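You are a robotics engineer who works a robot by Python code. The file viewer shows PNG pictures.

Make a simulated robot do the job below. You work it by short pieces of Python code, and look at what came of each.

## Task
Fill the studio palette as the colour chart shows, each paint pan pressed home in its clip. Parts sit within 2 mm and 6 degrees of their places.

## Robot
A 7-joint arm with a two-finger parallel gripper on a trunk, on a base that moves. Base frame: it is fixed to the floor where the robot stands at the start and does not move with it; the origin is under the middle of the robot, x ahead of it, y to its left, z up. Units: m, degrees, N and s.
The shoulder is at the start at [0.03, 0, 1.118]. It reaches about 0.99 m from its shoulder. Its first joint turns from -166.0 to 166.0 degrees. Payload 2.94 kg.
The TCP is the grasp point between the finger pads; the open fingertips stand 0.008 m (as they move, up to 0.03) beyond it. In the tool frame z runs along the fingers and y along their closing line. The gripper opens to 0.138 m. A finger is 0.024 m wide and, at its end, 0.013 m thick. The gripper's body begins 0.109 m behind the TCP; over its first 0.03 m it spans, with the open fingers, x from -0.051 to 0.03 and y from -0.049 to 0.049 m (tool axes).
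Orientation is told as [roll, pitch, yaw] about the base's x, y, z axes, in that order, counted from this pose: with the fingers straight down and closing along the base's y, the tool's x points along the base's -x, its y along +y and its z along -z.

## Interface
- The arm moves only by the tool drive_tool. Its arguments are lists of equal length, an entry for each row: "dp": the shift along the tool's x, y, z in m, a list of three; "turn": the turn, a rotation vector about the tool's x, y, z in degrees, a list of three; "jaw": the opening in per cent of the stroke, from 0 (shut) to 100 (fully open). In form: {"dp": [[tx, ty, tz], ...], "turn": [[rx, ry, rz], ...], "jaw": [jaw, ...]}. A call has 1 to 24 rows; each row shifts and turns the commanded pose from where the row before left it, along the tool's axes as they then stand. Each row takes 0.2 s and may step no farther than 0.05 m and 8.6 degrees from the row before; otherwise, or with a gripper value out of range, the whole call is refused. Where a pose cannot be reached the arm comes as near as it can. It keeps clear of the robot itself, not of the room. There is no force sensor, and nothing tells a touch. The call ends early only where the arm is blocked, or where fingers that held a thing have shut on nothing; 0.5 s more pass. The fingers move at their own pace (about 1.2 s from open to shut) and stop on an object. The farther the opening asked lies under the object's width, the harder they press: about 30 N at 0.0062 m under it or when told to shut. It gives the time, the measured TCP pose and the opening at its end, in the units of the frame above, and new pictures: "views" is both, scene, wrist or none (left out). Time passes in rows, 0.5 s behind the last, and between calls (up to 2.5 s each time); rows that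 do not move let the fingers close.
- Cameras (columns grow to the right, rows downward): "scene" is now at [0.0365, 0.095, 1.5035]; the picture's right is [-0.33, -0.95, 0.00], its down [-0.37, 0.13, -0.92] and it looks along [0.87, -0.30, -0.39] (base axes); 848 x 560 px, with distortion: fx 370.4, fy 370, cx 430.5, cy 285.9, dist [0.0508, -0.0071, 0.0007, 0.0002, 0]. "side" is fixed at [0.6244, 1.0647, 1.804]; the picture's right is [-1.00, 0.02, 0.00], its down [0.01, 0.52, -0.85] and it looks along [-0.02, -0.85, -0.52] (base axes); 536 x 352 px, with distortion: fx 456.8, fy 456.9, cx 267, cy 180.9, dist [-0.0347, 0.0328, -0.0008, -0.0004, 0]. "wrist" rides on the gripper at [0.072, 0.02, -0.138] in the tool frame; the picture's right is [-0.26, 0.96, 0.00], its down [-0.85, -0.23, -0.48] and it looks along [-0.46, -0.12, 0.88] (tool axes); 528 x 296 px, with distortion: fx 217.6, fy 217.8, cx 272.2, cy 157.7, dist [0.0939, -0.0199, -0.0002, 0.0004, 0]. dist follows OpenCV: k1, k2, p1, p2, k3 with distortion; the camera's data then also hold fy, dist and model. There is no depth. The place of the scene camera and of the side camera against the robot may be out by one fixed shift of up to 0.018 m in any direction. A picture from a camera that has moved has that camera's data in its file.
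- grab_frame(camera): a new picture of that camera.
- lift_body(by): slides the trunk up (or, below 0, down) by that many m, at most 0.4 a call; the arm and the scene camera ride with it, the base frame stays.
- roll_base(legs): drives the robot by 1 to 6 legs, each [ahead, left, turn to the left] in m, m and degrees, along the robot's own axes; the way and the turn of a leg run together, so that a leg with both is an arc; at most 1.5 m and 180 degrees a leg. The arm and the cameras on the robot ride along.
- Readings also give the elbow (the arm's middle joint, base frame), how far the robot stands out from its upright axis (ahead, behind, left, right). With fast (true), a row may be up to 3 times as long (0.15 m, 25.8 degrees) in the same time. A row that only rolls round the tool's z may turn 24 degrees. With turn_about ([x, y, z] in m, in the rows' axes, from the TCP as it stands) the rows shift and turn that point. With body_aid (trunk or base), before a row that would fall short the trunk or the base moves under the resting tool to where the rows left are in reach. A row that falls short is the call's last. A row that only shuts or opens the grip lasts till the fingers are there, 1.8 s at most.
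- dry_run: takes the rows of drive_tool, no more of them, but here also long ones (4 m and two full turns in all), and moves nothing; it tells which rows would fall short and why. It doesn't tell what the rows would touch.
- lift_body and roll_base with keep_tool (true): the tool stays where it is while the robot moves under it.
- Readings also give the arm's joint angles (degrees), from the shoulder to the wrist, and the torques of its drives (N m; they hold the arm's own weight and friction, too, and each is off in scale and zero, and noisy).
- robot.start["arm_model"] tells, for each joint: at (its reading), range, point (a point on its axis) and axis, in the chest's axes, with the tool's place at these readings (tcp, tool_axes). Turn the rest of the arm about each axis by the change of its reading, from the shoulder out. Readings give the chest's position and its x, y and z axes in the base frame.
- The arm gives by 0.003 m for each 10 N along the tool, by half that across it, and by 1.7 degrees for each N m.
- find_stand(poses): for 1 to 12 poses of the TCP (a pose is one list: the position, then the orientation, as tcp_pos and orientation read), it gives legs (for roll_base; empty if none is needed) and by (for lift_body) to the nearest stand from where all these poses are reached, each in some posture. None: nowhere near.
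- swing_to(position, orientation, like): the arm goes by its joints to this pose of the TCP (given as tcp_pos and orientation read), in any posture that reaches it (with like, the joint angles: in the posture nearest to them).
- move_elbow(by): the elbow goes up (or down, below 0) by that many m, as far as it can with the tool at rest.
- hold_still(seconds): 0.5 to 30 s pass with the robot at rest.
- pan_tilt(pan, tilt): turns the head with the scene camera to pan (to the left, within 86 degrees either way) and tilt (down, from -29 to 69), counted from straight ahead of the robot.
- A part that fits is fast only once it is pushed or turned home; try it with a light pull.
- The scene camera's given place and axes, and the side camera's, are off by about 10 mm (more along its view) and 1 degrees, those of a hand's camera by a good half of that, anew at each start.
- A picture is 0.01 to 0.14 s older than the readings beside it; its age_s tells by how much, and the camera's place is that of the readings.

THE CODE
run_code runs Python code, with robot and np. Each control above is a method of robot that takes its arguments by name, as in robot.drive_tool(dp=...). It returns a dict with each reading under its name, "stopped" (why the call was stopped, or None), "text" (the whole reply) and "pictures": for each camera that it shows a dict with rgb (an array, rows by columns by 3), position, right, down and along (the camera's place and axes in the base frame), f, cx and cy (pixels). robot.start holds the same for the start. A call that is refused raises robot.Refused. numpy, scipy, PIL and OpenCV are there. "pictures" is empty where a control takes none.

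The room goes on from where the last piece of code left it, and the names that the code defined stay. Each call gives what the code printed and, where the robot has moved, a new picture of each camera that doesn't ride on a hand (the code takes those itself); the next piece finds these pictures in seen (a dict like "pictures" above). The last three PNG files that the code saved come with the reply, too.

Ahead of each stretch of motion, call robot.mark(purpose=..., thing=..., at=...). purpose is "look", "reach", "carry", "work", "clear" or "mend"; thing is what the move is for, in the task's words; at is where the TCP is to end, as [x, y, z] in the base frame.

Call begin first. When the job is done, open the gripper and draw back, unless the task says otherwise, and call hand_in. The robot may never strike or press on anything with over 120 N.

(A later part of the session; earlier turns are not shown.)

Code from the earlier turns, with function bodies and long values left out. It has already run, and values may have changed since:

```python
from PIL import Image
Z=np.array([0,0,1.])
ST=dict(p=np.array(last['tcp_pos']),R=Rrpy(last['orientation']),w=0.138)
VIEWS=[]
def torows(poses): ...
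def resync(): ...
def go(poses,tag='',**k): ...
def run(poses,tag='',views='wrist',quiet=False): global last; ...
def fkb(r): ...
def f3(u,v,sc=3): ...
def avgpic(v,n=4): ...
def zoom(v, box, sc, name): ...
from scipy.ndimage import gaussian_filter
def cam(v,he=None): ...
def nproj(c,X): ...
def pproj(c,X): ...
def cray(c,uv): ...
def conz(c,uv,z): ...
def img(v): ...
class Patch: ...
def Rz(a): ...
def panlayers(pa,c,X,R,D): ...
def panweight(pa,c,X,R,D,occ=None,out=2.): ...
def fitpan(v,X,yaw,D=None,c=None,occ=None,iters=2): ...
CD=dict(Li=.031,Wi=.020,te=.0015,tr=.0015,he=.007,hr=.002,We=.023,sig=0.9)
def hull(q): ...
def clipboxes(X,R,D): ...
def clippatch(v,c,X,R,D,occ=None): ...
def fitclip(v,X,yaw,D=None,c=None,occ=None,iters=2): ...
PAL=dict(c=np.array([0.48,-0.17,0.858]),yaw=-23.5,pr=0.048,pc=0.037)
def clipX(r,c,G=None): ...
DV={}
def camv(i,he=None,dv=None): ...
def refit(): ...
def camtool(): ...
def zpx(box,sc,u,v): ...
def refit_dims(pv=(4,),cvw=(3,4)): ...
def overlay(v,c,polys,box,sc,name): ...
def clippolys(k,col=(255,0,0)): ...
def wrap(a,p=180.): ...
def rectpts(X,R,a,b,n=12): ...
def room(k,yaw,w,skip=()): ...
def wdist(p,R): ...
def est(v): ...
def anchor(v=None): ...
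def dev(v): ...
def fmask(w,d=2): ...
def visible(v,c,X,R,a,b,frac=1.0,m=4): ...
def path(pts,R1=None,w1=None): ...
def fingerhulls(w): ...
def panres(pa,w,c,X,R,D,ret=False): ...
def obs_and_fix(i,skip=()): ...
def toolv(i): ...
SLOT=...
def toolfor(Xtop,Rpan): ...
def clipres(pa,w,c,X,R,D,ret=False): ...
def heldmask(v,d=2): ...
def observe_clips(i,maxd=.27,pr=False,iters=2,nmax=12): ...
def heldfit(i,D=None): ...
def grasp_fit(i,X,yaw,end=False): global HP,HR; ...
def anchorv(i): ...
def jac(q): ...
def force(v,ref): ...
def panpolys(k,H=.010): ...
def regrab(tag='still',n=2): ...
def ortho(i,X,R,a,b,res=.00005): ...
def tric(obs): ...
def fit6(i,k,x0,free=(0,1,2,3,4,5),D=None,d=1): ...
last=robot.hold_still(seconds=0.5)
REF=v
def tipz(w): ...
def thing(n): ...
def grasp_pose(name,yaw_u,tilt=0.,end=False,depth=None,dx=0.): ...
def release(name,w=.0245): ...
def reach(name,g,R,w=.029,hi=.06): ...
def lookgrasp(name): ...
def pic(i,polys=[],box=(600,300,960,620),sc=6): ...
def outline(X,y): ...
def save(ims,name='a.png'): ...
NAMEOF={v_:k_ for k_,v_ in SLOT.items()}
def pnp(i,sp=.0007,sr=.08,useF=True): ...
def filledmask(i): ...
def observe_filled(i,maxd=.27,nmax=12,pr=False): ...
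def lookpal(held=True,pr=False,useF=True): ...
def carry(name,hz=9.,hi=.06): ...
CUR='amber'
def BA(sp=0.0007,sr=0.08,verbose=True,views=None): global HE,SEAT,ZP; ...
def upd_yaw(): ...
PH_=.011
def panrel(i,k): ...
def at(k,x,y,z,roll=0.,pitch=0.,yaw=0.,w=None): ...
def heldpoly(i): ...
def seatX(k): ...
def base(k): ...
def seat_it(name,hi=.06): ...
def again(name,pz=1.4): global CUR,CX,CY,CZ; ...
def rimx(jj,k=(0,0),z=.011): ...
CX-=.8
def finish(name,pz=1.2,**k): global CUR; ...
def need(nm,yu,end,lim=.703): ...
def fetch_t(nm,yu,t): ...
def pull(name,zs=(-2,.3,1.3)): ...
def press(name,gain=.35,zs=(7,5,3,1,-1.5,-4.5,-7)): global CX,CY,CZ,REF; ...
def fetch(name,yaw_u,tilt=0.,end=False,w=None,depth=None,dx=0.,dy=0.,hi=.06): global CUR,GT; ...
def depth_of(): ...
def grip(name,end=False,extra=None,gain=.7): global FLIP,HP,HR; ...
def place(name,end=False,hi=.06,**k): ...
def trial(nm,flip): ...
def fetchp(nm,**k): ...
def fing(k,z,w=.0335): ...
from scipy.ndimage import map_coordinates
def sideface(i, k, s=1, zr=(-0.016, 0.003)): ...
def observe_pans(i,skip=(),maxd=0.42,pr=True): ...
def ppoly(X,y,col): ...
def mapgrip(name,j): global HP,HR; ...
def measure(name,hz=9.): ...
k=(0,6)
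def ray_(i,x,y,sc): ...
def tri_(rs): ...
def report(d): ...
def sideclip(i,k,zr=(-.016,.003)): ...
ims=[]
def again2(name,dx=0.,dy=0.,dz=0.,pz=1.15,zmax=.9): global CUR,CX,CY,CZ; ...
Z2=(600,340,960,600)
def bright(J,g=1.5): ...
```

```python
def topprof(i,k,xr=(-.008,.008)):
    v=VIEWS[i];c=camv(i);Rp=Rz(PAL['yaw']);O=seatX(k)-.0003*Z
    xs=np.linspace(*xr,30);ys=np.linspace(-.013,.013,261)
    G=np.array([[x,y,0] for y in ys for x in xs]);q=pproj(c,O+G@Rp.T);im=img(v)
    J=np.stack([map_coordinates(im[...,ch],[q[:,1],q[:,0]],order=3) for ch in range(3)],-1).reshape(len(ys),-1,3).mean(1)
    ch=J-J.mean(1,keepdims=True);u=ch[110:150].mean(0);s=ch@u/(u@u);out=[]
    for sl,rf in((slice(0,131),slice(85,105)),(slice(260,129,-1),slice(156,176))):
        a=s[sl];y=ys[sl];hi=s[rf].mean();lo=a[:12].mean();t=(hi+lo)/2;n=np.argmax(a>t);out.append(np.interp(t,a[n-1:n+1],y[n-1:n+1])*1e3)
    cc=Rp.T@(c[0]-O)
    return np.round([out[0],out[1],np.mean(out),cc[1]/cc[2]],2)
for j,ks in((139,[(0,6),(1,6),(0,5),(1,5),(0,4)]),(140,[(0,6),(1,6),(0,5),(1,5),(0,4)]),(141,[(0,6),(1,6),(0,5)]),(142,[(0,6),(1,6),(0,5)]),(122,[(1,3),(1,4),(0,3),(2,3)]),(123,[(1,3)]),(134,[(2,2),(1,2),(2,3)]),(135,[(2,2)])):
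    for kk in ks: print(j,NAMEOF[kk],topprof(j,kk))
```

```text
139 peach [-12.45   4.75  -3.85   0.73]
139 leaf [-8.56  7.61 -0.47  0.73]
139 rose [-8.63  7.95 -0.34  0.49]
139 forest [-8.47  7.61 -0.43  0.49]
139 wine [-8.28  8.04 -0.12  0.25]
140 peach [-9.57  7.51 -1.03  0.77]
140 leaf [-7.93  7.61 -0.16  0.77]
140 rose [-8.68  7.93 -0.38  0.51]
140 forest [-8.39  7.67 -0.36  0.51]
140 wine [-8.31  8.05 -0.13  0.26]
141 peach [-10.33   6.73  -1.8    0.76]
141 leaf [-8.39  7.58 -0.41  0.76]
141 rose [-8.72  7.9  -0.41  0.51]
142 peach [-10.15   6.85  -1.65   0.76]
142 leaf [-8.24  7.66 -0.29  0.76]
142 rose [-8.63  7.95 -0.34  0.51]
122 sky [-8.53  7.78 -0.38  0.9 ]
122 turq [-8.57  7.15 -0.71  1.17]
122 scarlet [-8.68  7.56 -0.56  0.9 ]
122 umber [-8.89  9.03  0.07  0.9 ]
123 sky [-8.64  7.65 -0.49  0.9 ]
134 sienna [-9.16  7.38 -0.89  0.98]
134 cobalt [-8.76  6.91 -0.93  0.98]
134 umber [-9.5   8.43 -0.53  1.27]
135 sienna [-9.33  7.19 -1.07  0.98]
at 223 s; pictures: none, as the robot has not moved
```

```python
Rp=Rz(PAL['yaw'])
for j in range(7,47):
    v=VIEWS[j];p,R=toolv(j);tip=p+R[:,2]*.03;tc=v['cp']+v['cR'][:,2]*.03
    print(j,v['tag'].ljust(18),'w',round(v['w']*1e3,1),'tip',(Rp.T@(tip-base((0,0)))*1e3).round(2),'cmd',(Rp.T@(tc-base((0,0)))*1e3).round(1),'F',force(v,VIEWS[8]),j in DV)
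```

```text
7 grip lemon         w 19.1 tip [246.9  -88.22   0.2 ] cmd [246.2 -87.6   0.5] F [  2.4  -0.3 -12.5] True
8 hover lemon        w 19.1 tip [ 2.05  0.79 13.91] cmd [ 1.3  0.2 15.3] F [0. 0. 0.] True
9 in lemon           w 19.1 tip [ 1.82 -0.56  5.36] cmd [1.5 0.3 4.3] F [ 0.8 -0.1  1.1] True
10 press lemon        w 19.1 tip [ 1.96 -0.58  5.19] cmd [ 1.5  0.9 -2.2] F [-1.8  1.3 17.3] True
11 pull lemon         w 19.1 tip [ 1.95 -0.56  6.12] cmd [1.5 1.3 6.8] F [ 1.3  0.  -2.8] True
12 still              w 19.1 tip [ 1.89 -0.46  6.43] cmd [1.5 1.3 6.8] F [ 1.3  0.  -2.8] True
13 press lemon        w 19.1 tip [1.97 0.2  5.01] cmd [ 1.5  1.9 -3.7] F [-4.  -0.9 22.6] True
14 press lemon        w 19.1 tip [1.98 0.2  4.94] cmd [ 1.1  1.6 -7.7] F [-5.  -1.1 29. ] True
15 slide lemon        w 19.1 tip [1.92 0.23 5.43] cmd [ 1.3 -0.   2.8] F [1.1 1.  2.5] True
16 pull lemon         w 19.1 tip [ 1.97 -0.94  7.62] cmd [1.5 0.9 7.8] F [ 1.7  0.3 -1. ] True
17 press lemon        w 19.1 tip [1.96 0.13 5.14] cmd [1.8 1.6 0.3] F [-1.  -0.6 12.3] True
18 press lemon        w 19.1 tip [ 1.98 -0.68  5.16] cmd [1.9 0.3 0.3] F [-0.   1.4  9.9] True
19 re-press lemon     w 19.1 tip [1.9  0.05 5.18] cmd [ 2.   1.3 -2.7] F [-3.5 -0.5 20.8] True
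20 pull lemon         w 19.1 tip [ 1.92 -0.01  6.95] cmd [2.  1.3 7.8] F [ 0.7  0.  -2.2] True
21 feel lemon         w 19.1 tip [ 2.   -0.02  7.2 ] cmd [3.8 1.2 6.8] F [-3.7  0.9  3. ] True
22 lean lemon         w 19.1 tip [ 1.55 -0.6   6.13] cmd [ 2.2 -1.4  3.3] F [-2.7  3.3 10.5] True
23 loosen lemon       w 24.1 tip [ 1.99 -1.34  4.82] cmd [2.  1.2 5.3] F [-1.9 -0.6  0.3] True
24 still              w 24.1 tip [ 1.99 -1.28  4.91] cmd [2.  1.2 5.3] F [-2.2 -0.6  1. ] True
25 centre             w 24.1 tip [1.56 0.15 5.4 ] cmd [-0.   1.7  5.2] F [ 0.6  0.1 -1.7] True
26 regrip             w 19.2 tip [-1.21 -0.35  5.5 ] cmd [-1.7  1.3  5.4] F [ 0.7 -0.4 -0.8] True
27 press              w 19.2 tip [-1.08 -0.44  5.01] cmd [-1.7  1.3 -2.8] F [-3.3 -0.3 19.8] True
28 press              w 19.2 tip [-1.11 -0.4   4.97] cmd [ -2.    1.3 -14.8] F [-6.5 -1.2 47.8] True
29 pull               w 19.2 tip [-1.31  0.14  6.69] cmd [-1.7  1.3  6.8] F [ 1.  -0.5  0.2] True
30 lean               w 19.2 tip [-1.45  3.07  6.23] cmd [-1.6  3.6  2.6] F [-1.2 -0.9  9.1] True
31 level              w 19.2 tip [-1.01  2.88  7.01] cmd [-1.6  4.4  3.6] F [-1.6 -0.5  8.6] True
32 clear and hover    w 19.2 tip [-0.82 -1.15 13.13] cmd [-1.8  0.9 13.1] F [ 0.5 -0.2 -1.8] True
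33 press              w 19.2 tip [-1.34  0.32  5.3 ] cmd [-2.8  1.9 -2.9] F [-0.7 -1.1 18.2] True
34 ease               w 19.2 tip [-1.4   0.4   5.51] cmd [-2.8  1.9  5.6] F [ 3.2 -0.4 -1.1] True
35 pull               w 19.2 tip [-1.35  0.46  5.99] cmd [-2.1  1.6  6.3] F [ 2.  -0.  -2.5] True
36 pull               w 19.2 tip [-1.38  0.39  6.44] cmd [-2.1  1.6  7. ] F [ 1.7 -0.5 -1.3] True
37 loosen             w 24.9 tip [-1.56  0.43  6.51] cmd [-2.1  1.6  7. ] F [ 0.5 -0.1 -0. ] True
38 above              w 0.0 tip [-0.7  -0.35 15.66] cmd [-0.6  1.2 16.1] F [ 0.6 -0.3 -0.4] True
39 top press          w 0.0 tip [-0.34  0.03 11.05] cmd [-0.6  1.2  1.1] F [-2.  -1.  22.4] True
40 around             w 25.1 tip [-0.47 -0.04  5.79] cmd [-0.6  1.2  6.1] F [ 0.5 -0.  -0.3] True
41 pull               w 19.2 tip [-0.13 -0.08  7.81] cmd [-0.6  1.2  8.1] F [ 0.9 -0.3 -1.9] True
42 re-press           w 19.2 tip [-0.24 -0.13  5.54] cmd [-0.6  1.2 -1.4] F [-3.5 -2.1 17.8] True
43 ease               w 19.2 tip [-0.26 -0.11  5.64] cmd [-0.6  1.2  5.7] F [ 0.6 -0.3 -1.9] True
44 pull               w 19.2 tip [-0.26 -0.12  5.62] cmd [-0.6  1.2  6.4] F [ 0.2 -0.5 -0.2] True
45 pull               w 19.2 tip [-0.29 -0.07  5.68] cmd [-0.6  1.2  7. ] F [-1.9 -1.8 -1.9] True
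46 release lemon      w 24.2 tip [ 0.03 -0.55  6.86] cmd [-0.  -0.4  6.8] F [ 0.9 -0.3 -0.4] False
at 223 s; pictures: none, as the robot has not moved
```

```python
def again2(name,dx=0.,dy=0.,dz=0.,pz=1.15,zmax=.9):
    global CX,CY,CZ,CUR
    k=SLOT[name];x0,y0=CX,CY;CX+=dx;CY+=dy;CZ+=dz
    robot.mark(purpose='mend',thing=thing(name),at=list(at(k,0,0,0)[0]))
    v=go([at(k,(CX+x0)/2,(CY+y0)/2,7+CZ)]+[at(k,CX,CY,z+CZ) for z in(16,20,13,8,5.5,3.5,1.5,-1,-4,-6.5)],'re-press '+name,quiet=True);avgpic(v,2);i,n=lookpal();e,er=panrel(i,k);v['e']=e
    print('  re-press',n,e,er,force(v,REF),np.round([CX,CY,CZ],2),topprof(i,k));assert e[2]<zmax,'not down'
    robot.mark(purpose='work',thing=thing(name),at=list(at(k,0,0,0)[0]))
    d=pull(name,zs=(-2,.3,pz));assert VIEWS[d]['e'][2]-e[2]<.4,'came free'
    CUR=name;print(name,'holds; t',last['time_s']);return d
try: d=again2('peach',dx=.15,dy=1.34,dz=.2,pz=1.1,zmax=1.3)
finally: report(len(VIEWS)-1)
```

```text
re-press (7, 0.21) [0.14 0.91 1.01] [-0.39 -0.04 -0.23] [-5.1  1.1 21.6] [-1.18  0.01 -0.06] [-9.11  7.98 -0.56  0.77]
  pull (7, 0.2) [0.04 1.43 2.03] [-0.46  0.14 -0.24] [-0.2 -1.9 -1.8] 6.52
142 re-press peach   read-cmd [-0.76  0.    7.79] tool-cmd [1.84 0.57 8.19]
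143 re-press peach   read-cmd [-0.84 -0.66  7.89] tool-cmd [1.65 0.55 7.55]
144 pull peach       read-cmd [-0.84  0.34 -0.08] tool-cmd [ 1.91  1.06 -0.1 ]
Traceback (most recent call last):
  File "code117", line 10, in <module>
    try: d=again2('peach',dx=.15,dy=1.34,dz=.2,pz=1.1,zmax=1.3)
           ~~~~~~^^^^^^^^^^^^^^^^^^^^^^^^^^^^^^^^^^^^^^^^^^^^^^
  File "code117", line 8, in again2
    d=pull(name,zs=(-2,.3,pz));assert VIEWS[d]['e'][2]-e[2]<.4,'came free'
                                      ^^^^^^^^^^^^^^^^^^^^^^^^
AssertionError: came free
at 227 s; pictures: scene, side, a.png
```

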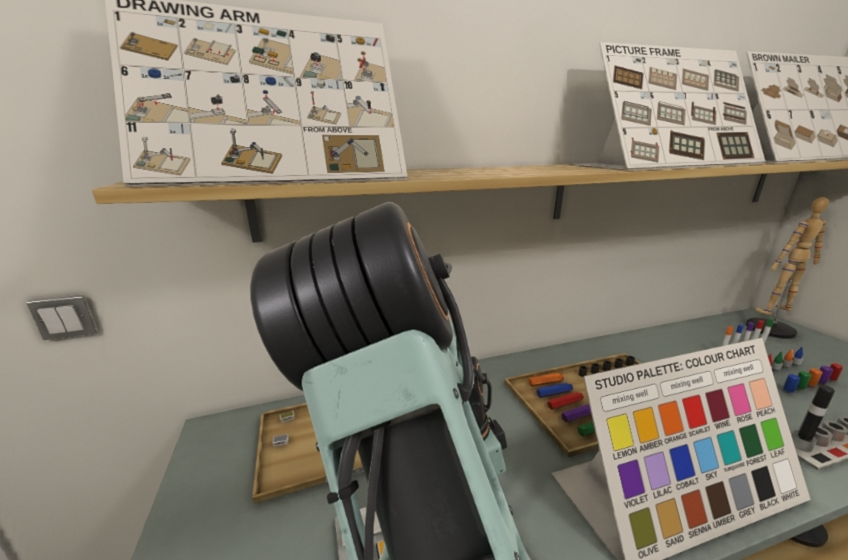

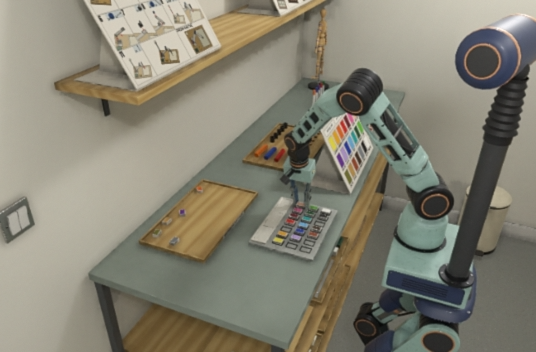

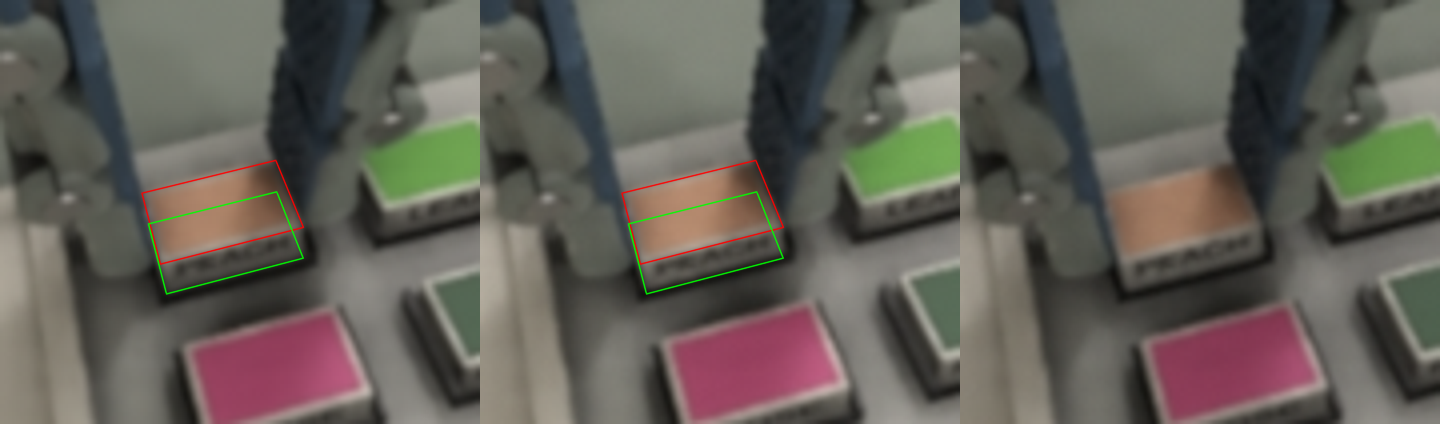

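```python
def xprof(i,k):
    J=sideclip(i,k).mean(2);xs=np.linspace(-19,19,380);out=[]
    a=J[95:115].mean(0);g=np.gradient(gaussian_filter(a,4))
    for sg in(-1,1):
        m=(sg*xs>13)&(sg*xs<16.5);gg=(-sg*g)[m];w=np.clip(gg-gg.max()*.5,0,None);out.append((w*xs[m]).sum()/w.sum())
    for sg in(-1,1):
        m=(sg*xs>15)&(sg*xs<18.5);out.append(xs[m][np.argmin(gaussian_filter(a,4)[m])])
    return np.round(out,2),round(np.mean(out[:2]),2),round(np.mean(out[2:]),2)
def topx(i,k):
    v=VIEWS[i];c=camv(i);Rp=Rz(PAL['yaw']);O=seatX(k)-.0003*Z
    ys=np.linspace(.001,.006,20);xs=np.linspace(-.0155,.0155,311)
    G=np.array([[x,y,0] for x in xs for y in ys]);q=pproj(c,O+G@Rp.T);im=img(v)
    J=np.stack([map_coordinates(im[...,ch],[q[:,1],q[:,0]],order=3) for ch in range(3)],-1).reshape(len(xs),-1,3).mean(1)
    ch=J/J.mean(1,keepdims=True)-1;u=ch[110:200].mean(0);s=ch@u/(u@u);out=[]
    for sl in(slice(0,155),slice(310,155,-1)):
        a=s[sl];y=xs[sl];t=.6;n=max(1,np.argmax(a>t));out.append(np.interp(t,a[n-1:n+1],y[n-1:n+1])*1e3)
    return np.round([out[0],out[1],np.mean(out)],2)
for j,kk in((140,(0,6)),(142,(0,6)),(143,(0,6)),(143,(0,5)),(143,(0,4)),(143,(1,6)),(143,(1,5)),(122,(1,3)),(122,(1,4)),(122,(0,3)),(134,(2,2)),(134,(2,3))):
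    print(j,NAMEOF[kk].ljust(8),xprof(j,kk),topx(j,kk))
ims=[np.clip(sideclip(j,kk)*1.7,0,255).astype(np.uint8) for j,kk in((143,(0,6)),(122,(1,3)),(134,(2,2)))]
Image.fromarray(np.vstack(ims)).resize((760,1140)).save('a.png')
```

```text
140 peach    (array([-15.14,  15.25, -16.49,  16.49]), np.float64(0.05), np.float64(0.0)) [-13.94  13.94  -0.  ]
142 peach    (array([-15.11,  15.18, -16.39,  16.39]), np.float64(0.04), np.float64(-0.0)) [-13.88  13.93   0.02]
143 peach    (array([-15.35,  15.24, -16.59,  16.49]), np.float64(-0.06), np.float64(-0.05)) [-13.91  13.89  -0.01]
143 rose     (array([-15.03,  14.97, -15.89,  16.09]), np.float64(-0.03), np.float64(0.1)) [-13.22  13.34   0.06]
143 wine     (array([-15.23,  14.81, -16.09,  15.99]), np.float64(-0.21), np.float64(-0.05)) [-13.15  13.26   0.06]
143 leaf     (array([-15.27,  14.45, -16.39,  16.29]), np.float64(-0.41), np.float64(-0.05)) [-13.31  13.05  -0.13]
143 forest   (array([-15.33,  14.74, -16.49,  16.79]), np.float64(-0.29), np.float64(0.15)) [-13.49  12.5   -0.49]
122 sky      (array([-15.85,  14.12, -17.5 ,  15.49]), np.float64(-0.87), np.float64(-1.0)) [-13.93  12.8   -0.56]
122 turq     (array([-13.77,  15.08, -15.09,  18.2 ]), np.float64(0.65), np.float64(1.55)) [-13.42  12.28  -0.57]
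122 scarlet  (array([-15.77,  14.42, -16.99,  15.59]), np.float64(-0.67), np.float64(-0.7)) [-13.57  12.56  -0.51]
134 sienna   (array([-16.06,  14.33, -17.4 ,  15.59]), np.float64(-0.86), np.float64(-0.9)) [-13.74  12.84  -0.45]
134 umber    (array([-13.16,  14.28, -15.09,  18.5 ]), np.float64(0.56), np.float64(1.7)) [-13.64  12.57  -0.53]
at 227 s; pictures: a.png
```

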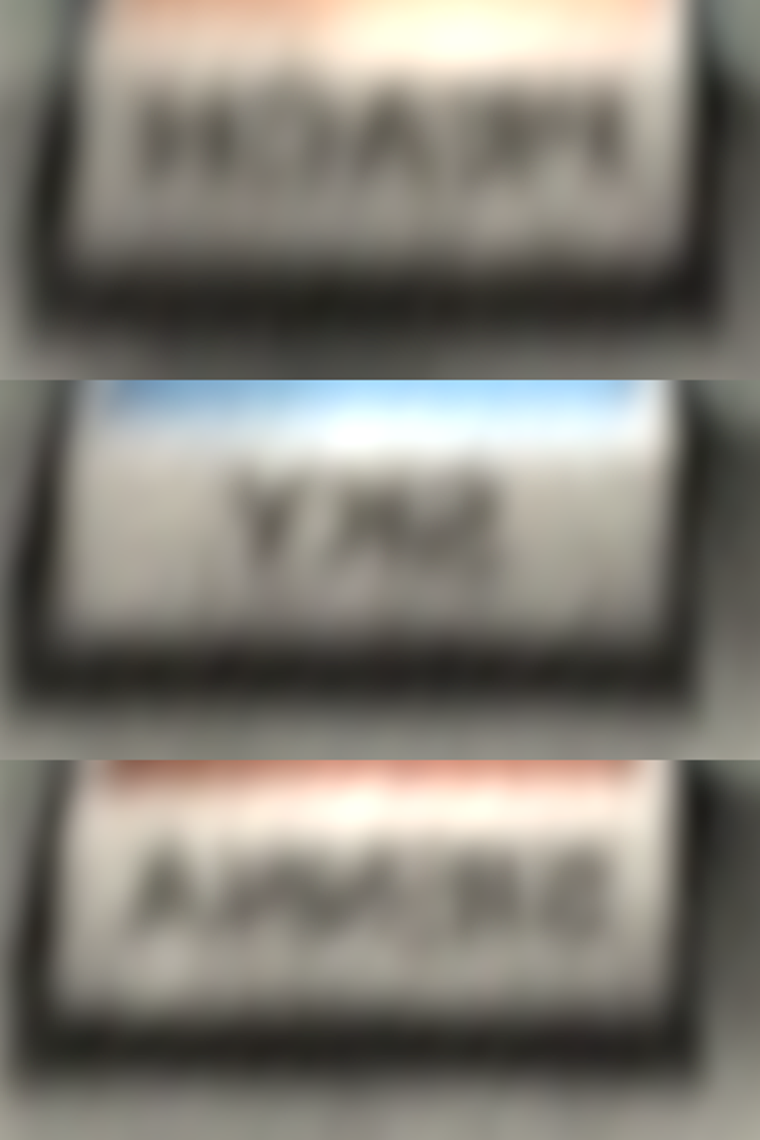

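```python
for j in (127,129): print(j,VIEWS[j]['tag']);observe_filled(j,pr=True)
def clipzoom(j,k,sc=11,poly=True):
    q=np.array([527,295])-pproj(camv(j),clipX(*k))[0];x,y=q*3;return pic(j,clippolys(k) if poly else [],box=(int(x)-135,int(y)-90,int(x)+135,int(y)+90),sc=8)
Image.fromarray(np.vstack([np.hstack([bright(clipzoom(j,k,poly=p_)) for p_ in(False,True)]) for j,k in((121,(2,1)),(121,(1,2)),(142,(2,4)))])).save('a.png')
```

```text
127 hover cobalt
    sienna [-3.97  1.29] -0.6 7.5 cam [-75.  20. 144.]
    umber [ 0.27 -0.01] -0.6 3.6 cam [-75.  57. 144.]
    turq [0.12 0.01] -0.5 4.4 cam [-122.   94.  144.]
    lemon [ 0.2  -0.21] 0.4 4.3 cam [-169.  -54.  144.]
    forest [-0.06 -0.05] -0.7 5.5 cam [-122.  132.  144.]
    black [ 0.16 -0.08] -0.4 4.8 cam [-75. 132. 144.]
    rose [0.05 0.01] -0.1 4.7 cam [-169.  132.  144.]
    leaf [-0.01  0.05] -0.1 3.7 cam [-122.  169.  144.]
    white [-0.03  0.06] 0.1 3.0 cam [-75. 169. 144.]
129 pull cobalt
    sienna [-4.36  1.3 ] -0.8 8.0 cam [-74.  19. 134.]
    umber [ 0.27 -0.04] -0.5 3.6 cam [-74.  56. 134.]
    turq [ 0.1  -0.01] -0.4 4.0 cam [-121.   93.  134.]
    lemon [ 0.15 -0.09] 0.4 4.3 cam [-168.  -55.  134.]
    forest [-0.07  0.03] -0.5 4.6 cam [-121.  130.  134.]
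    black [ 0.16 -0.09] -0.3 4.6 cam [-74. 130. 134.]
    rose [-0.23 -0.13] 0.4 4.9 cam [-168.  130.  134.]
    leaf [0.09 0.14] -0.2 4.4 cam [-121.  167.  134.]
    white [-0.   -0.01] 0.3 3.4 cam [-74. 167. 134.]
at 227 s; pictures: a.png
```

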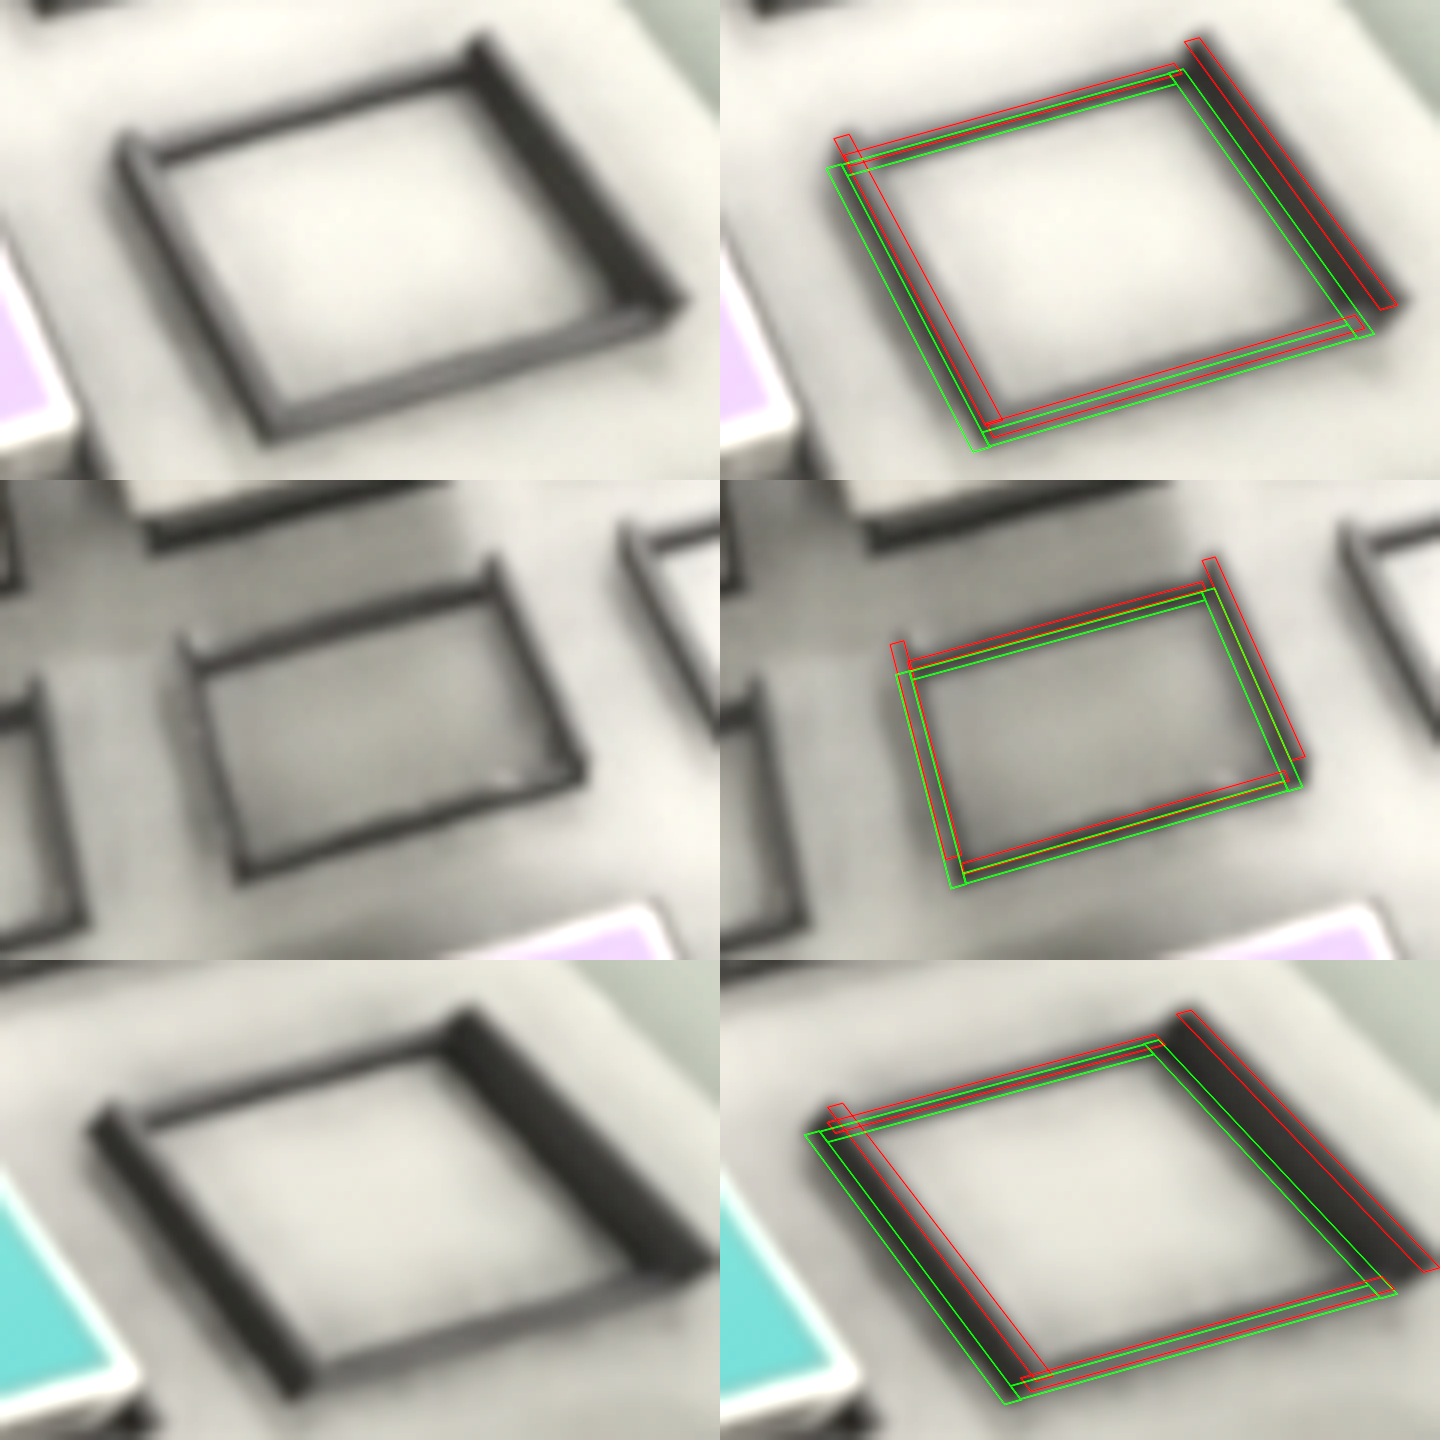

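```python
k=(0,6);tp=at(k,CX,-.85,1.6)
robot.mark(purpose='mend',thing=thing('peach'),at=list(tp[0]))
v=go([tp,(tp[0],tp[1],.0335)],'loosen peach',quiet=True);avgpic(v,4);i,n=lookpal();e,er=panrel(i,k);v['e']=e
print(v['w'],n,e,er,'peach',topprof(i,k),topx(i,k),'leaf',topprof(i,(1,6)),'rose',topprof(i,(0,5)))
for j in (143,i): print(j,np.round(sideclip(j,k)[::10,60:320].mean((1,2))).astype(int))
print('leaf',np.round(sideclip(i,(1,6))[::10,60:320].mean((1,2))).astype(int))
save([bright(pic(j,box=Z2,sc=6),1.2) for j in (143,i)])
```

```text
0.0326 (7, 0.21) [1.34 1.42 1.49] [ 0.05 -0.01 -0.18] peach [-9.79  7.23 -1.28  0.76] [-14.15  13.77  -0.19] leaf [-7.41  7.65  0.12  0.76] rose [-8.64  7.89 -0.37  0.51]
143 [129 136 138 128 107  84  71  67  70  76  81  79  68  50  32  23  27  38  49]
145 [139 140 127 103  80  67  64  65  70  75  75  71  60  44  29  22  27  39  51]
leaf [137 154 161 147 120  95  80  74  72  73  74  72  62  47  32  30  45  69  91]
at 228 s; pictures: scene, side, a.png
```

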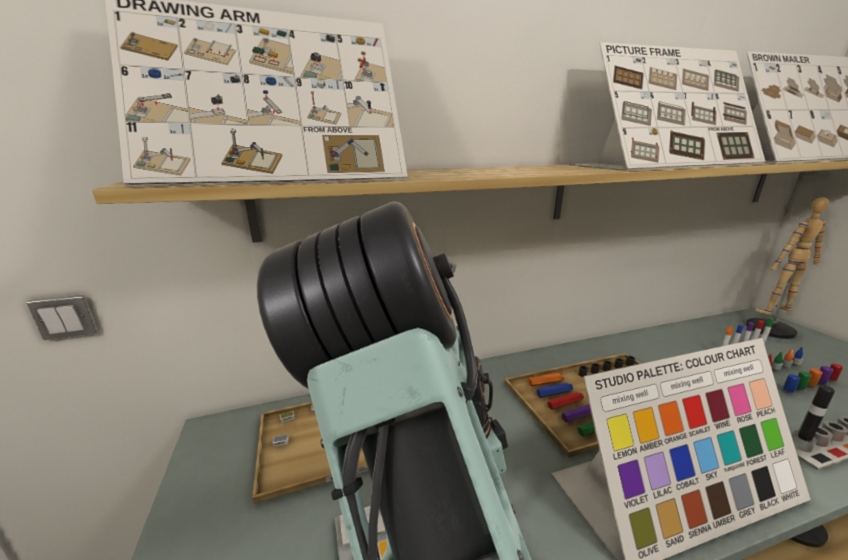

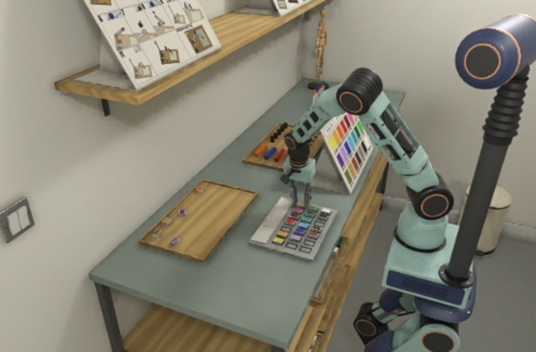

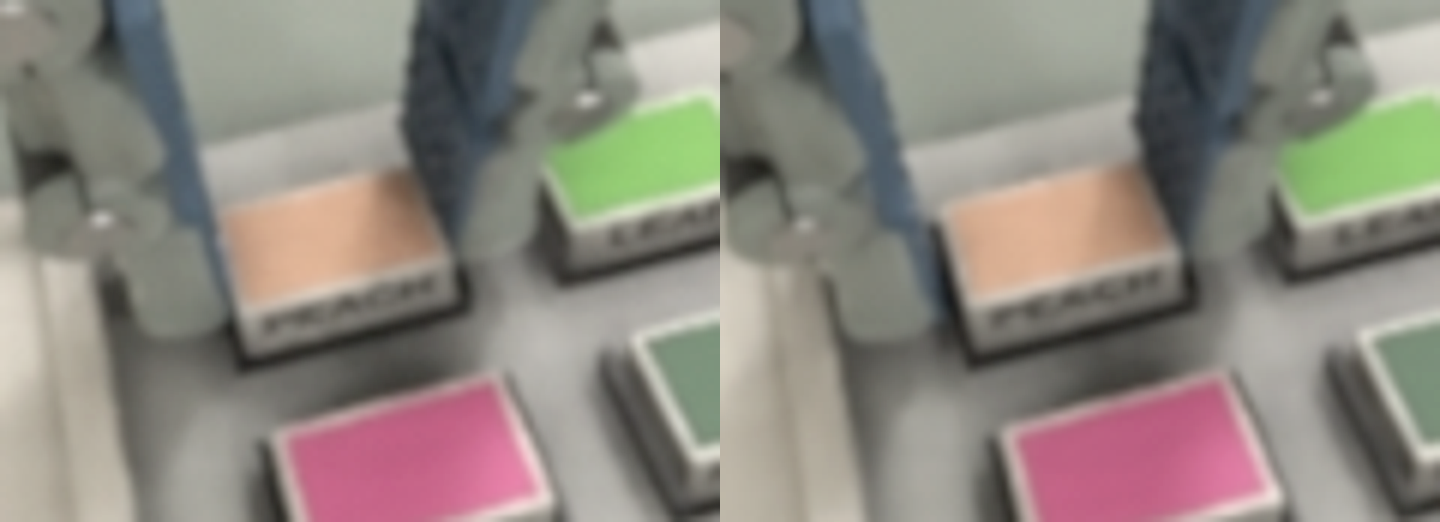

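```python
print([(j,rimx(j,(0,0))[2]) for j in range(9,46)])
for j,v in enumerate(VIEWS):
    t=v['tag']
    if t.startswith('release') or t.startswith('loosen'):
        u=VIEWS[j-1];print(j,t.ljust(16),round(v['w']*1e3,1),'read shift',(Rz(PAL['yaw']).T@(v['p']-u['p'])*1e3).round(1),'cmd shift',(Rz(PAL['yaw']).T@(v['cp']-u['cp'])*1e3).round(1),'dF',force(v,u))
```

```text
[(9, 5.0), (10, 4.8), (11, 5.26), (12, 5.28), (13, 4.76), (14, 4.74), (15, 4.83), (16, 5.83), (17, 4.8), (18, 4.8), (19, 4.77), (20, 5.5), (21, 5.7), (22, 5.21), (23, 5.25), (24, 5.22), (25, 5.26), (26, 5.42), (27, 5.35), (28, 5.29), (29, 5.76), (30, 5.46), (31, 6.17), (32, 7.83), (33, 5.13), (34, 5.12), (35, 5.41), (36, 5.56), (37, 5.44), (38, 5.25), (39, 4.62), (40, 4.94), (41, 5.86), (42, 4.92), (43, 4.92), (44, 4.95), (45, 4.95)]
23 loosen lemon     24.1 read shift [0.3 1.3 0.3] cmd shift [-0.2  4.7  2.1] dF [  1.1  -4.1 -10.3]
37 loosen           24.9 read shift [-0.2  0.   0. ] cmd shift [0. 0. 0.] dF [-1.1  0.4  1.2]
46 release lemon    24.2 read shift [ 1.1 -1.7  0.5] cmd shift [ 0.6 -1.6 -0.2] dF [2.8 1.5 1.5]
52 release amber    24.0 read shift [-1.1  0.8 -1.9] cmd shift [0. 0. 0.] dF [-0.9  0.3  2.3]
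58 release black    24.2 read shift [-0.6  1.6  1.4] cmd shift [0. 0. 0.] dF [-0.4  0.4  0. ]
64 release white    24.0 read shift [ 1.  -0.1  1.8] cmd shift [0. 0. 0.] dF [ 1.4 -0.3  2.6]
70 release turq     24.1 read shift [-0.1 -0.   2.2] cmd shift [0. 0. 0.] dF [-0.8 -0.1  3.3]
80 release lilac    24.0 read shift [-0.7  0.3  2. ] cmd shift [0. 0. 0.] dF [ 0.6 -0.  -2.9]
86 release wine     24.2 read shift [ 0.2 -0.   0.7] cmd shift [0. 0. 0.] dF [-1.3 -0.8  3.9]
92 release rose     24.0 read shift [ 0.4 -0.2  1.4] cmd shift [0. 0. 0.] dF [-3.8  0.1  4.6]
100 release umber    23.8 read shift [2.  0.3 2.2] cmd shift [0. 0. 0.] dF [-1.2  0.8  6.6]
106 release forest   24.0 read shift [ 0.4  0.5 -1.2] cmd shift [0. 0. 0.] dF [-0.9  0.3 -1.7]
112 release scarlet  24.2 read shift [ 0.  -0.3  0.9] cmd shift [0. 0. 0.] dF [-1.6  0.2  4.9]
118 release leaf     24.0 read shift [ 1.1 -0.3  0.2] cmd shift [0. 0. 0.] dF [ 1.6 -0.7  3. ]
124 release sky      34.2 read shift [0.  0.  0.1] cmd shift [0. 0. 0.] dF [-0.4  1.3  3. ]
130 release cobalt   24.8 read shift [-1.2  0.1  0.6] cmd shift [0. 0. 0.] dF [-3.9 -1.6  5.3]
136 release sienna   33.5 read shift [ 0.8 -0.5 -0.8] cmd shift [0. 0. 0.] dF [ 3.5 -1.7 -4. ]
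145 loosen peach     32.6 read shift [ 1.3  1.2 -0.2] cmd shift [-0.  -0.9 -0.5] dF [0.3 2.  2.1]
at 228 s; pictures: none, as the robot has not moved
```

```python
Rp=Rz(PAL['yaw'])
for j,v in enumerate(VIEWS):
    t=v['tag']
    if j>=49 and 'press' in t:
        nm=t.split()[1];k_=SLOT[nm];p,R=toolv(j);tip=p+R@[.012,0,.03];tr_=v['p']+v['cR']@[.012,0,.03]
        print(j,t.ljust(16),'lean',round(np.degrees(np.arccos(-R[2,2])),0),'tip corner',(Rp.T@(tip-base(k_))*1e3).round(2),'by reading',round((tr_[2]-base(k_)[2])*1e3,1),'rimx',rimx(j,k_)[2],'e',v['e'])
Image.fromarray(np.vstack([np.hstack([bright(pic(j,box=(630,360,930,600),sc=5),1.2) for j in r]) for r in((14,28,33),(38,39,42))])).save('a.png')
```

```text
50 press amber      lean 0.0 tip corner [-11.6   -0.17   5.68] by reading 5.6 rimx 4.9 e [ 0.1   0.04 -0.19]
56 press black      lean 0.0 tip corner [-11.56   0.13   4.45] by reading 4.7 rimx 4.79 e [ 0.69  0.16 -1.75]
62 press white      lean 0.0 tip corner [-12.25   0.29   4.79] by reading 5.5 rimx 6.48 e [ 0.04  0.18 -1.46]
68 press turq       lean 0.0 tip corner [-11.66   0.13   5.14] by reading 4.8 rimx 4.77 e [ 0.43 -0.09 -1.09]
74 press lilac      lean 0.0 tip corner [-11.87  -0.03   6.02] by reading 5.0 rimx 4.73 e [-0.1  -0.15 -0.1 ]
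76 re-press lilac   lean 1.0 tip corner [-11.88  -0.05   5.91] by reading 5.5 rimx 4.72 e [-0.11 -0.18 -0.2 ]
78 re-press lilac   lean 1.0 tip corner [-11.93  -0.05   5.97] by reading 5.1 rimx 4.73 e [-0.15 -0.17 -0.11]
84 press wine       lean 0.0 tip corner [-12.05  -0.02   5.01] by reading 5.1 rimx 4.83 e [ 0.03 -0.26 -0.71]
90 press rose       lean 0.0 tip corner [-12.37  -0.01   5.69] by reading 4.5 rimx 4.68 e [ 0.01 -0.21 -1.19]
96 press umber      lean 4.0 tip corner [-11.74  -0.14   5.4 ] by reading 4.1 rimx 5.05 e [-0.2  -0.18  0.14]
98 re-press umber   lean 4.0 tip corner [-11.75  -0.17   5.38] by reading 4.2 rimx 5.09 e [-0.2  -0.21  0.14]
104 press forest     lean 7.0 tip corner [-10.44  -0.18   4.21] by reading 4.8 rimx 5.22 e [ 0.03 -0.16 -0.18]
110 press scarlet    lean 9.0 tip corner [-9.57 -0.21  4.26] by reading 4.3 rimx 5.37 e [ 0.29 -0.19 -0.13]
116 press leaf       lean 6.0 tip corner [-12.43  -0.15   7.51] by reading 8.6 rimx 5.11 e [-0.15 -0.18 -0.1 ]
122 press sky        lean 19.0 tip corner [-0.89  5.46  7.56] by reading 7.8 rimx 5.99 e [-0.88 -0.49  0.06]
128 press cobalt     lean 18.0 tip corner [-7.37 -0.23  4.16] by reading 3.4 rimx 5.89 e [ 1.08 -0.22 -1.1 ]
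134 press sienna     lean 21.0 tip corner [-0.78  4.51  8.02] by reading 8.0 rimx 5.84 e [-0.78 -0.46  0.73]
140 press peach      lean 14.0 tip corner [0.18 7.61 8.2 ] by reading 7.2 rimx 6.48 e [0.18 0.49 1.1 ]
142 re-press peach   lean 14.0 tip corner [0.15 6.8  8.04] by reading 7.7 rimx 6.38 e [ 0.15 -0.32  0.95]
143 re-press peach   lean 14.0 tip corner [0.15 8.03 8.09] by reading 8.5 rimx 6.67 e [0.14 0.91 1.01]
at 228 s; pictures: a.png
```

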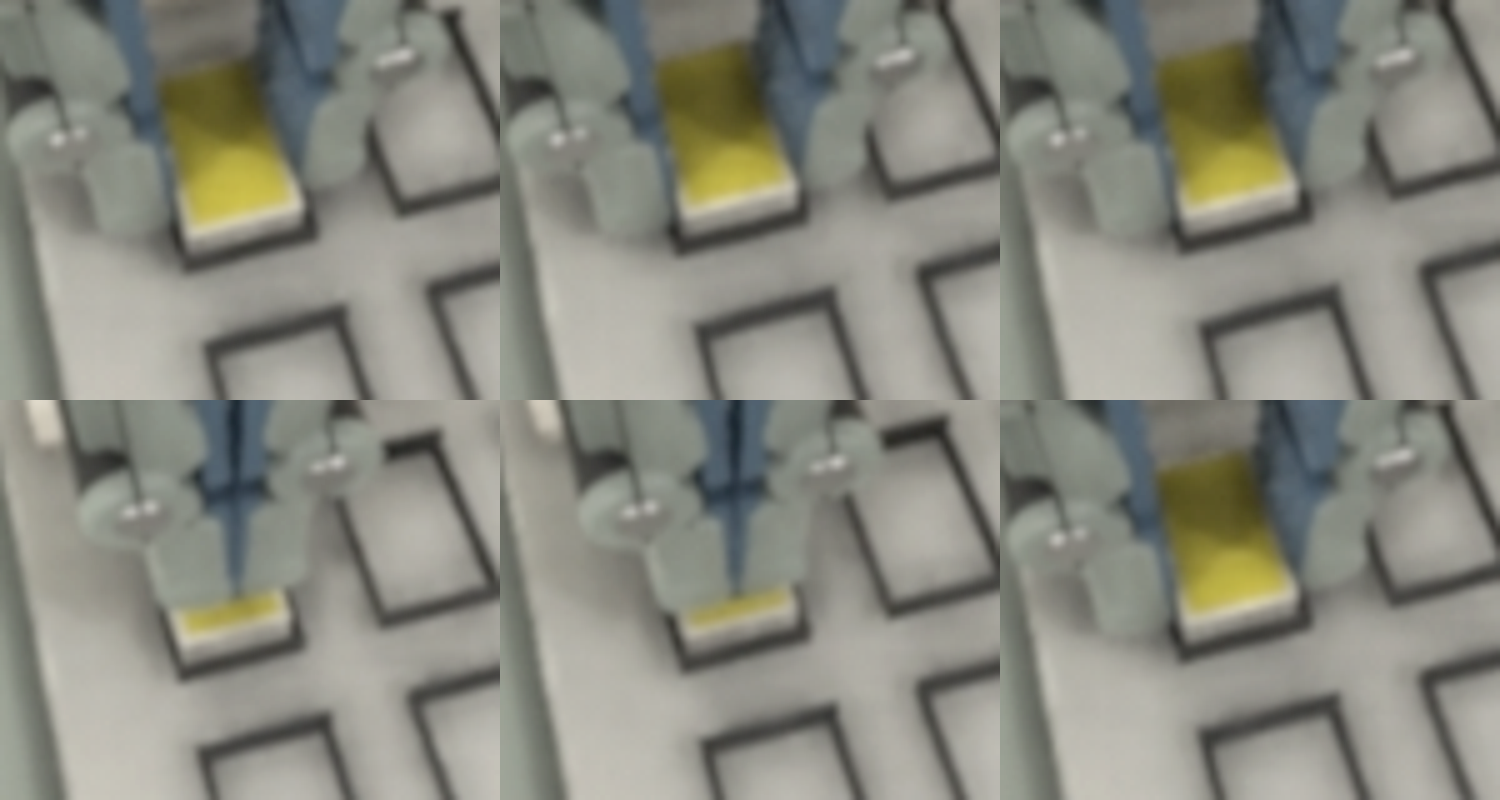

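```python
k=(0,6);Rp=Rz(PAL['yaw']);p1=ST['p']+Rp@np.array([-.6,-4.,1.7])/1e3
robot.mark(purpose='mend',thing=thing('peach'),at=list(p1))
v=go([(p1,ST['R'],ST['w']),(p1,ST['R'],.0235)],'regrip peach',quiet=True);avgpic(v,4);i,n=lookpal();print('old HP reading',panrel(i,k),v['w'],n)
m=topprof(i,k);print(m)
p,R=toolv(i);z0=1.55;y0=.91-.77+(m[2]+.56)+m[3]*z0
HP=R.T@(base(k)+Rp@np.array([0,y0,z0])/1e3+PH_*Z-p);HP[1]=0;print(HP*1e3,depth_of().tolist());e,er=panrel(i,k);v['e']=e;print(e,er)
cmd=Rp.T@(ST['p']-at(k,0,0,0)[0])*1e3;print('cmd',cmd.round(2),'off',(e-cmd).round(2),force(v,REF))
save([bright(pic(j,heldpoly(j) if j==i else [],box=Z2,sc=6),1.2) for j in (i-1,i)])
```

```text
old HP reading (array([ 0.09, -3.24,  3.79]), array([-0.05, -0.02, -0.19])) 0.0298 (7, 0.25)
[-9.85  7.17 -1.34  0.72]
[ 8.3477  0.     29.1913] [[-0.0, 3.4, -1.6], [0.0, -20.0, 3.9]]
[0.09 0.47 1.55] [-0.05 -0.02 -0.19]
cmd [-1.78 -1.14  1.06] off [1.87 1.61 0.49] [-0.2  0.   0.1]
at 229 s; pictures: scene, side, a.png
```

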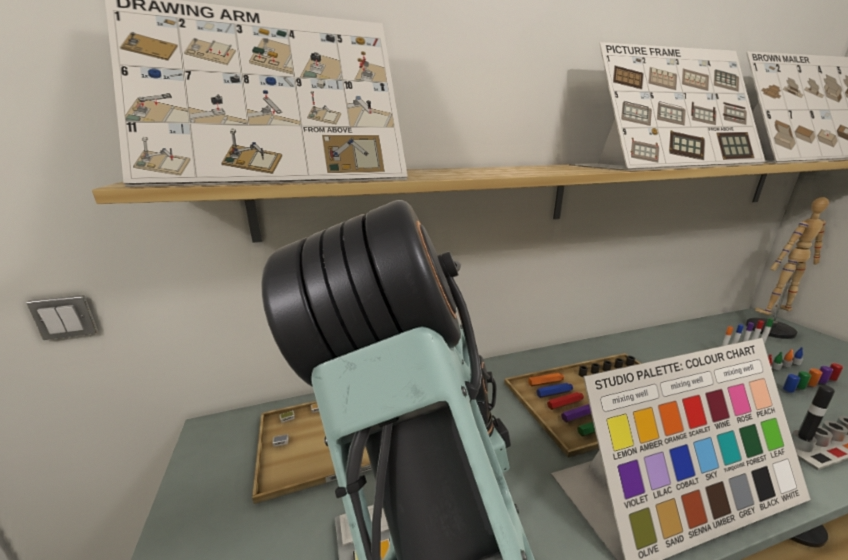

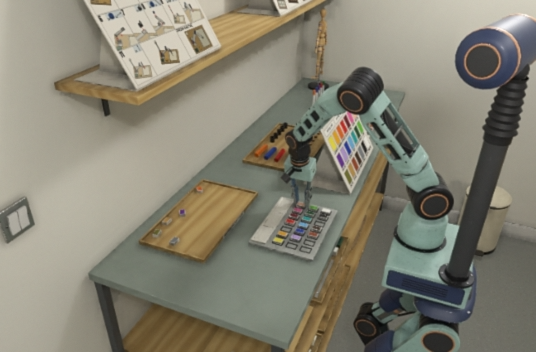

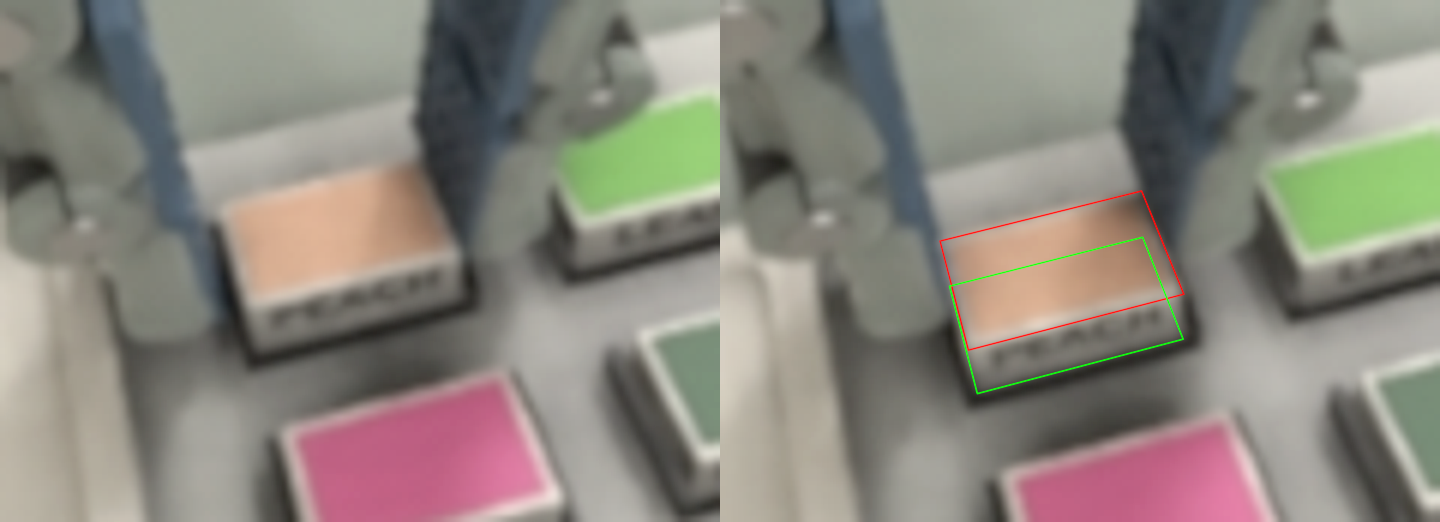

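```python
CX,CY,CZ=-1.65,-1.15,-.2
robot.mark(purpose='work',thing=thing('peach'),at=list(at(k,0,0,0)[0]))
v=go([at(k,CX,CY,z+CZ) for z in(-.5,-2.5,-4.5,-6.5)],'press peach',quiet=True);avgpic(v,4);i,n=lookpal();e,er=panrel(i,k);v['e']=e
print(v['w'],n,e,er,force(v,REF),topprof(i,k),topprof(i,(0,5)))
for j in (i-1,i): print(j,np.round(sideclip(j,k)[::10,60:320].mean((1,2))).astype(int),'\n   ',np.round(sideface(j,k)[0][::10,60:320].mean((1,2))).astype(int))
print('lea',np.round(sideclip(i,(1,6))[::10,60:320].mean((1,2))).astype(int))
save([bright(pic(j,heldpoly(j),box=Z2,sc=6),1.2) for j in (i-1,i)])
```

```text
0.0298 (7, 0.25) [-0.06  0.52  0.27] [ 0.05 -0.07 -0.17] [-4.3  2.3 17.7] [-8.9   8.06 -0.42  0.72] [-8.58  7.98 -0.3   0.47]
146 [141 140 126 103  83  73  70  72  76  78  77  71  60  44  29  22  27  38  49] 
    [135 141 139 123  99  80  72  70  73  76  78  77  69  57  41  27  22  29  41]
147 [131 139 141 130 107  83  69  64  65  69  72  70  61  47  31  23  26  37  49] 
    [135 141 137 119  95  75  66  65  67  71  72  66  54  38  25  23  32  44  54]
lea [141 158 164 148 120  94  80  74  72  73  74  71  63  48  34  30  43  67  89]
at 230 s; pictures: scene, side, a.png
```

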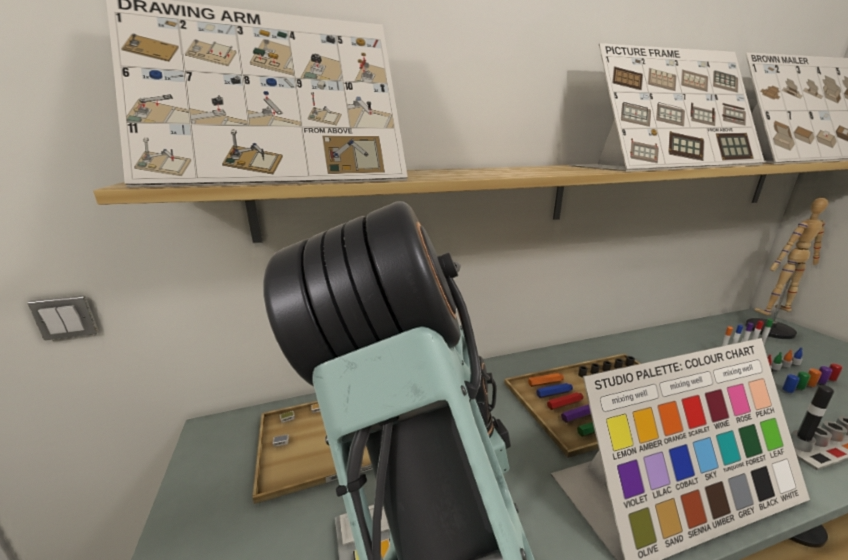

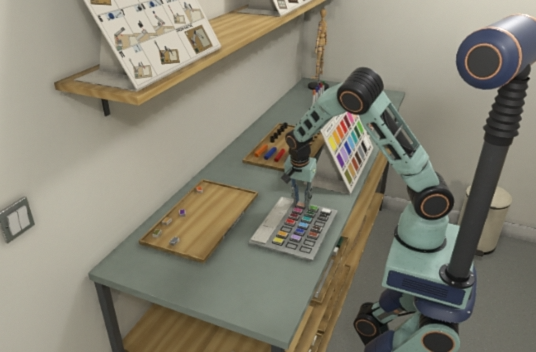

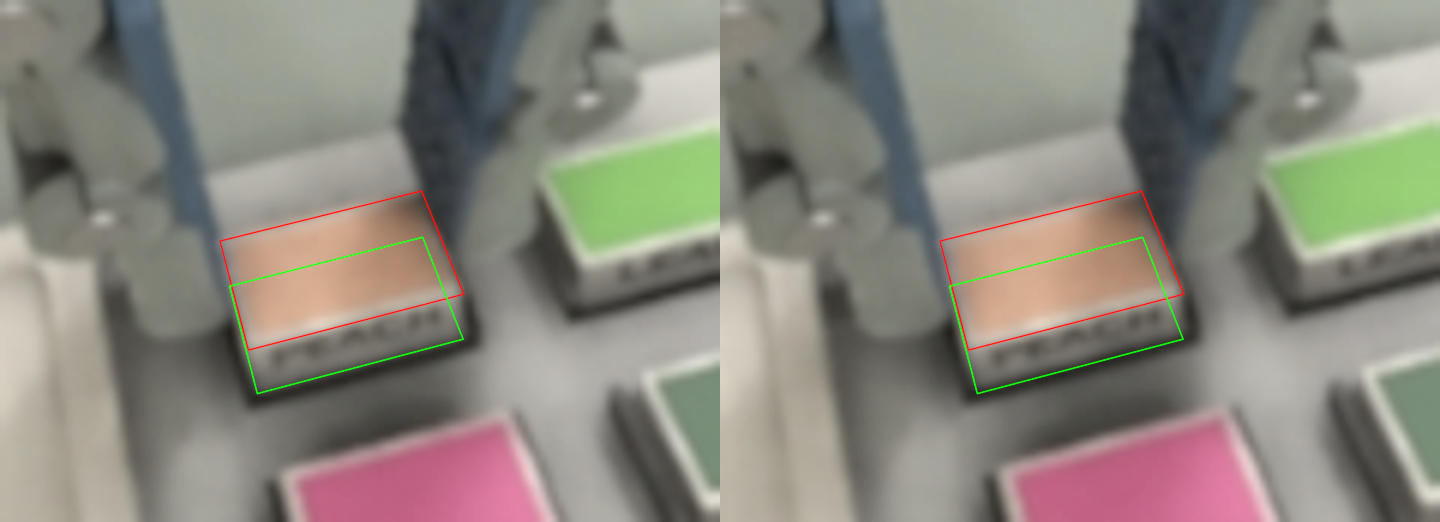

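```python
d=pull('peach',zs=(-2,.3,1.1));report(d);print(topprof(d,k))
```

```text
pull (7, 0.22) [-0.11  0.52  0.16] [ 0.07 -0.07 -0.19] [-1.8  1.  -2.8] 2.76
146 regrip peach     read-cmd [1.27 0.64 0.73] tool-cmd [2.36 0.75 0.49]
147 press peach      read-cmd [0.55 1.2  7.69] tool-cmd [2.06 0.88 6.97]
148 pull peach       read-cmd [ 0.55  1.2  -0.38] tool-cmd [ 2.01  0.88 -1.21]
[-8.84  8.15 -0.35  0.72]
at 231 s; pictures: scene, side, a.png
```

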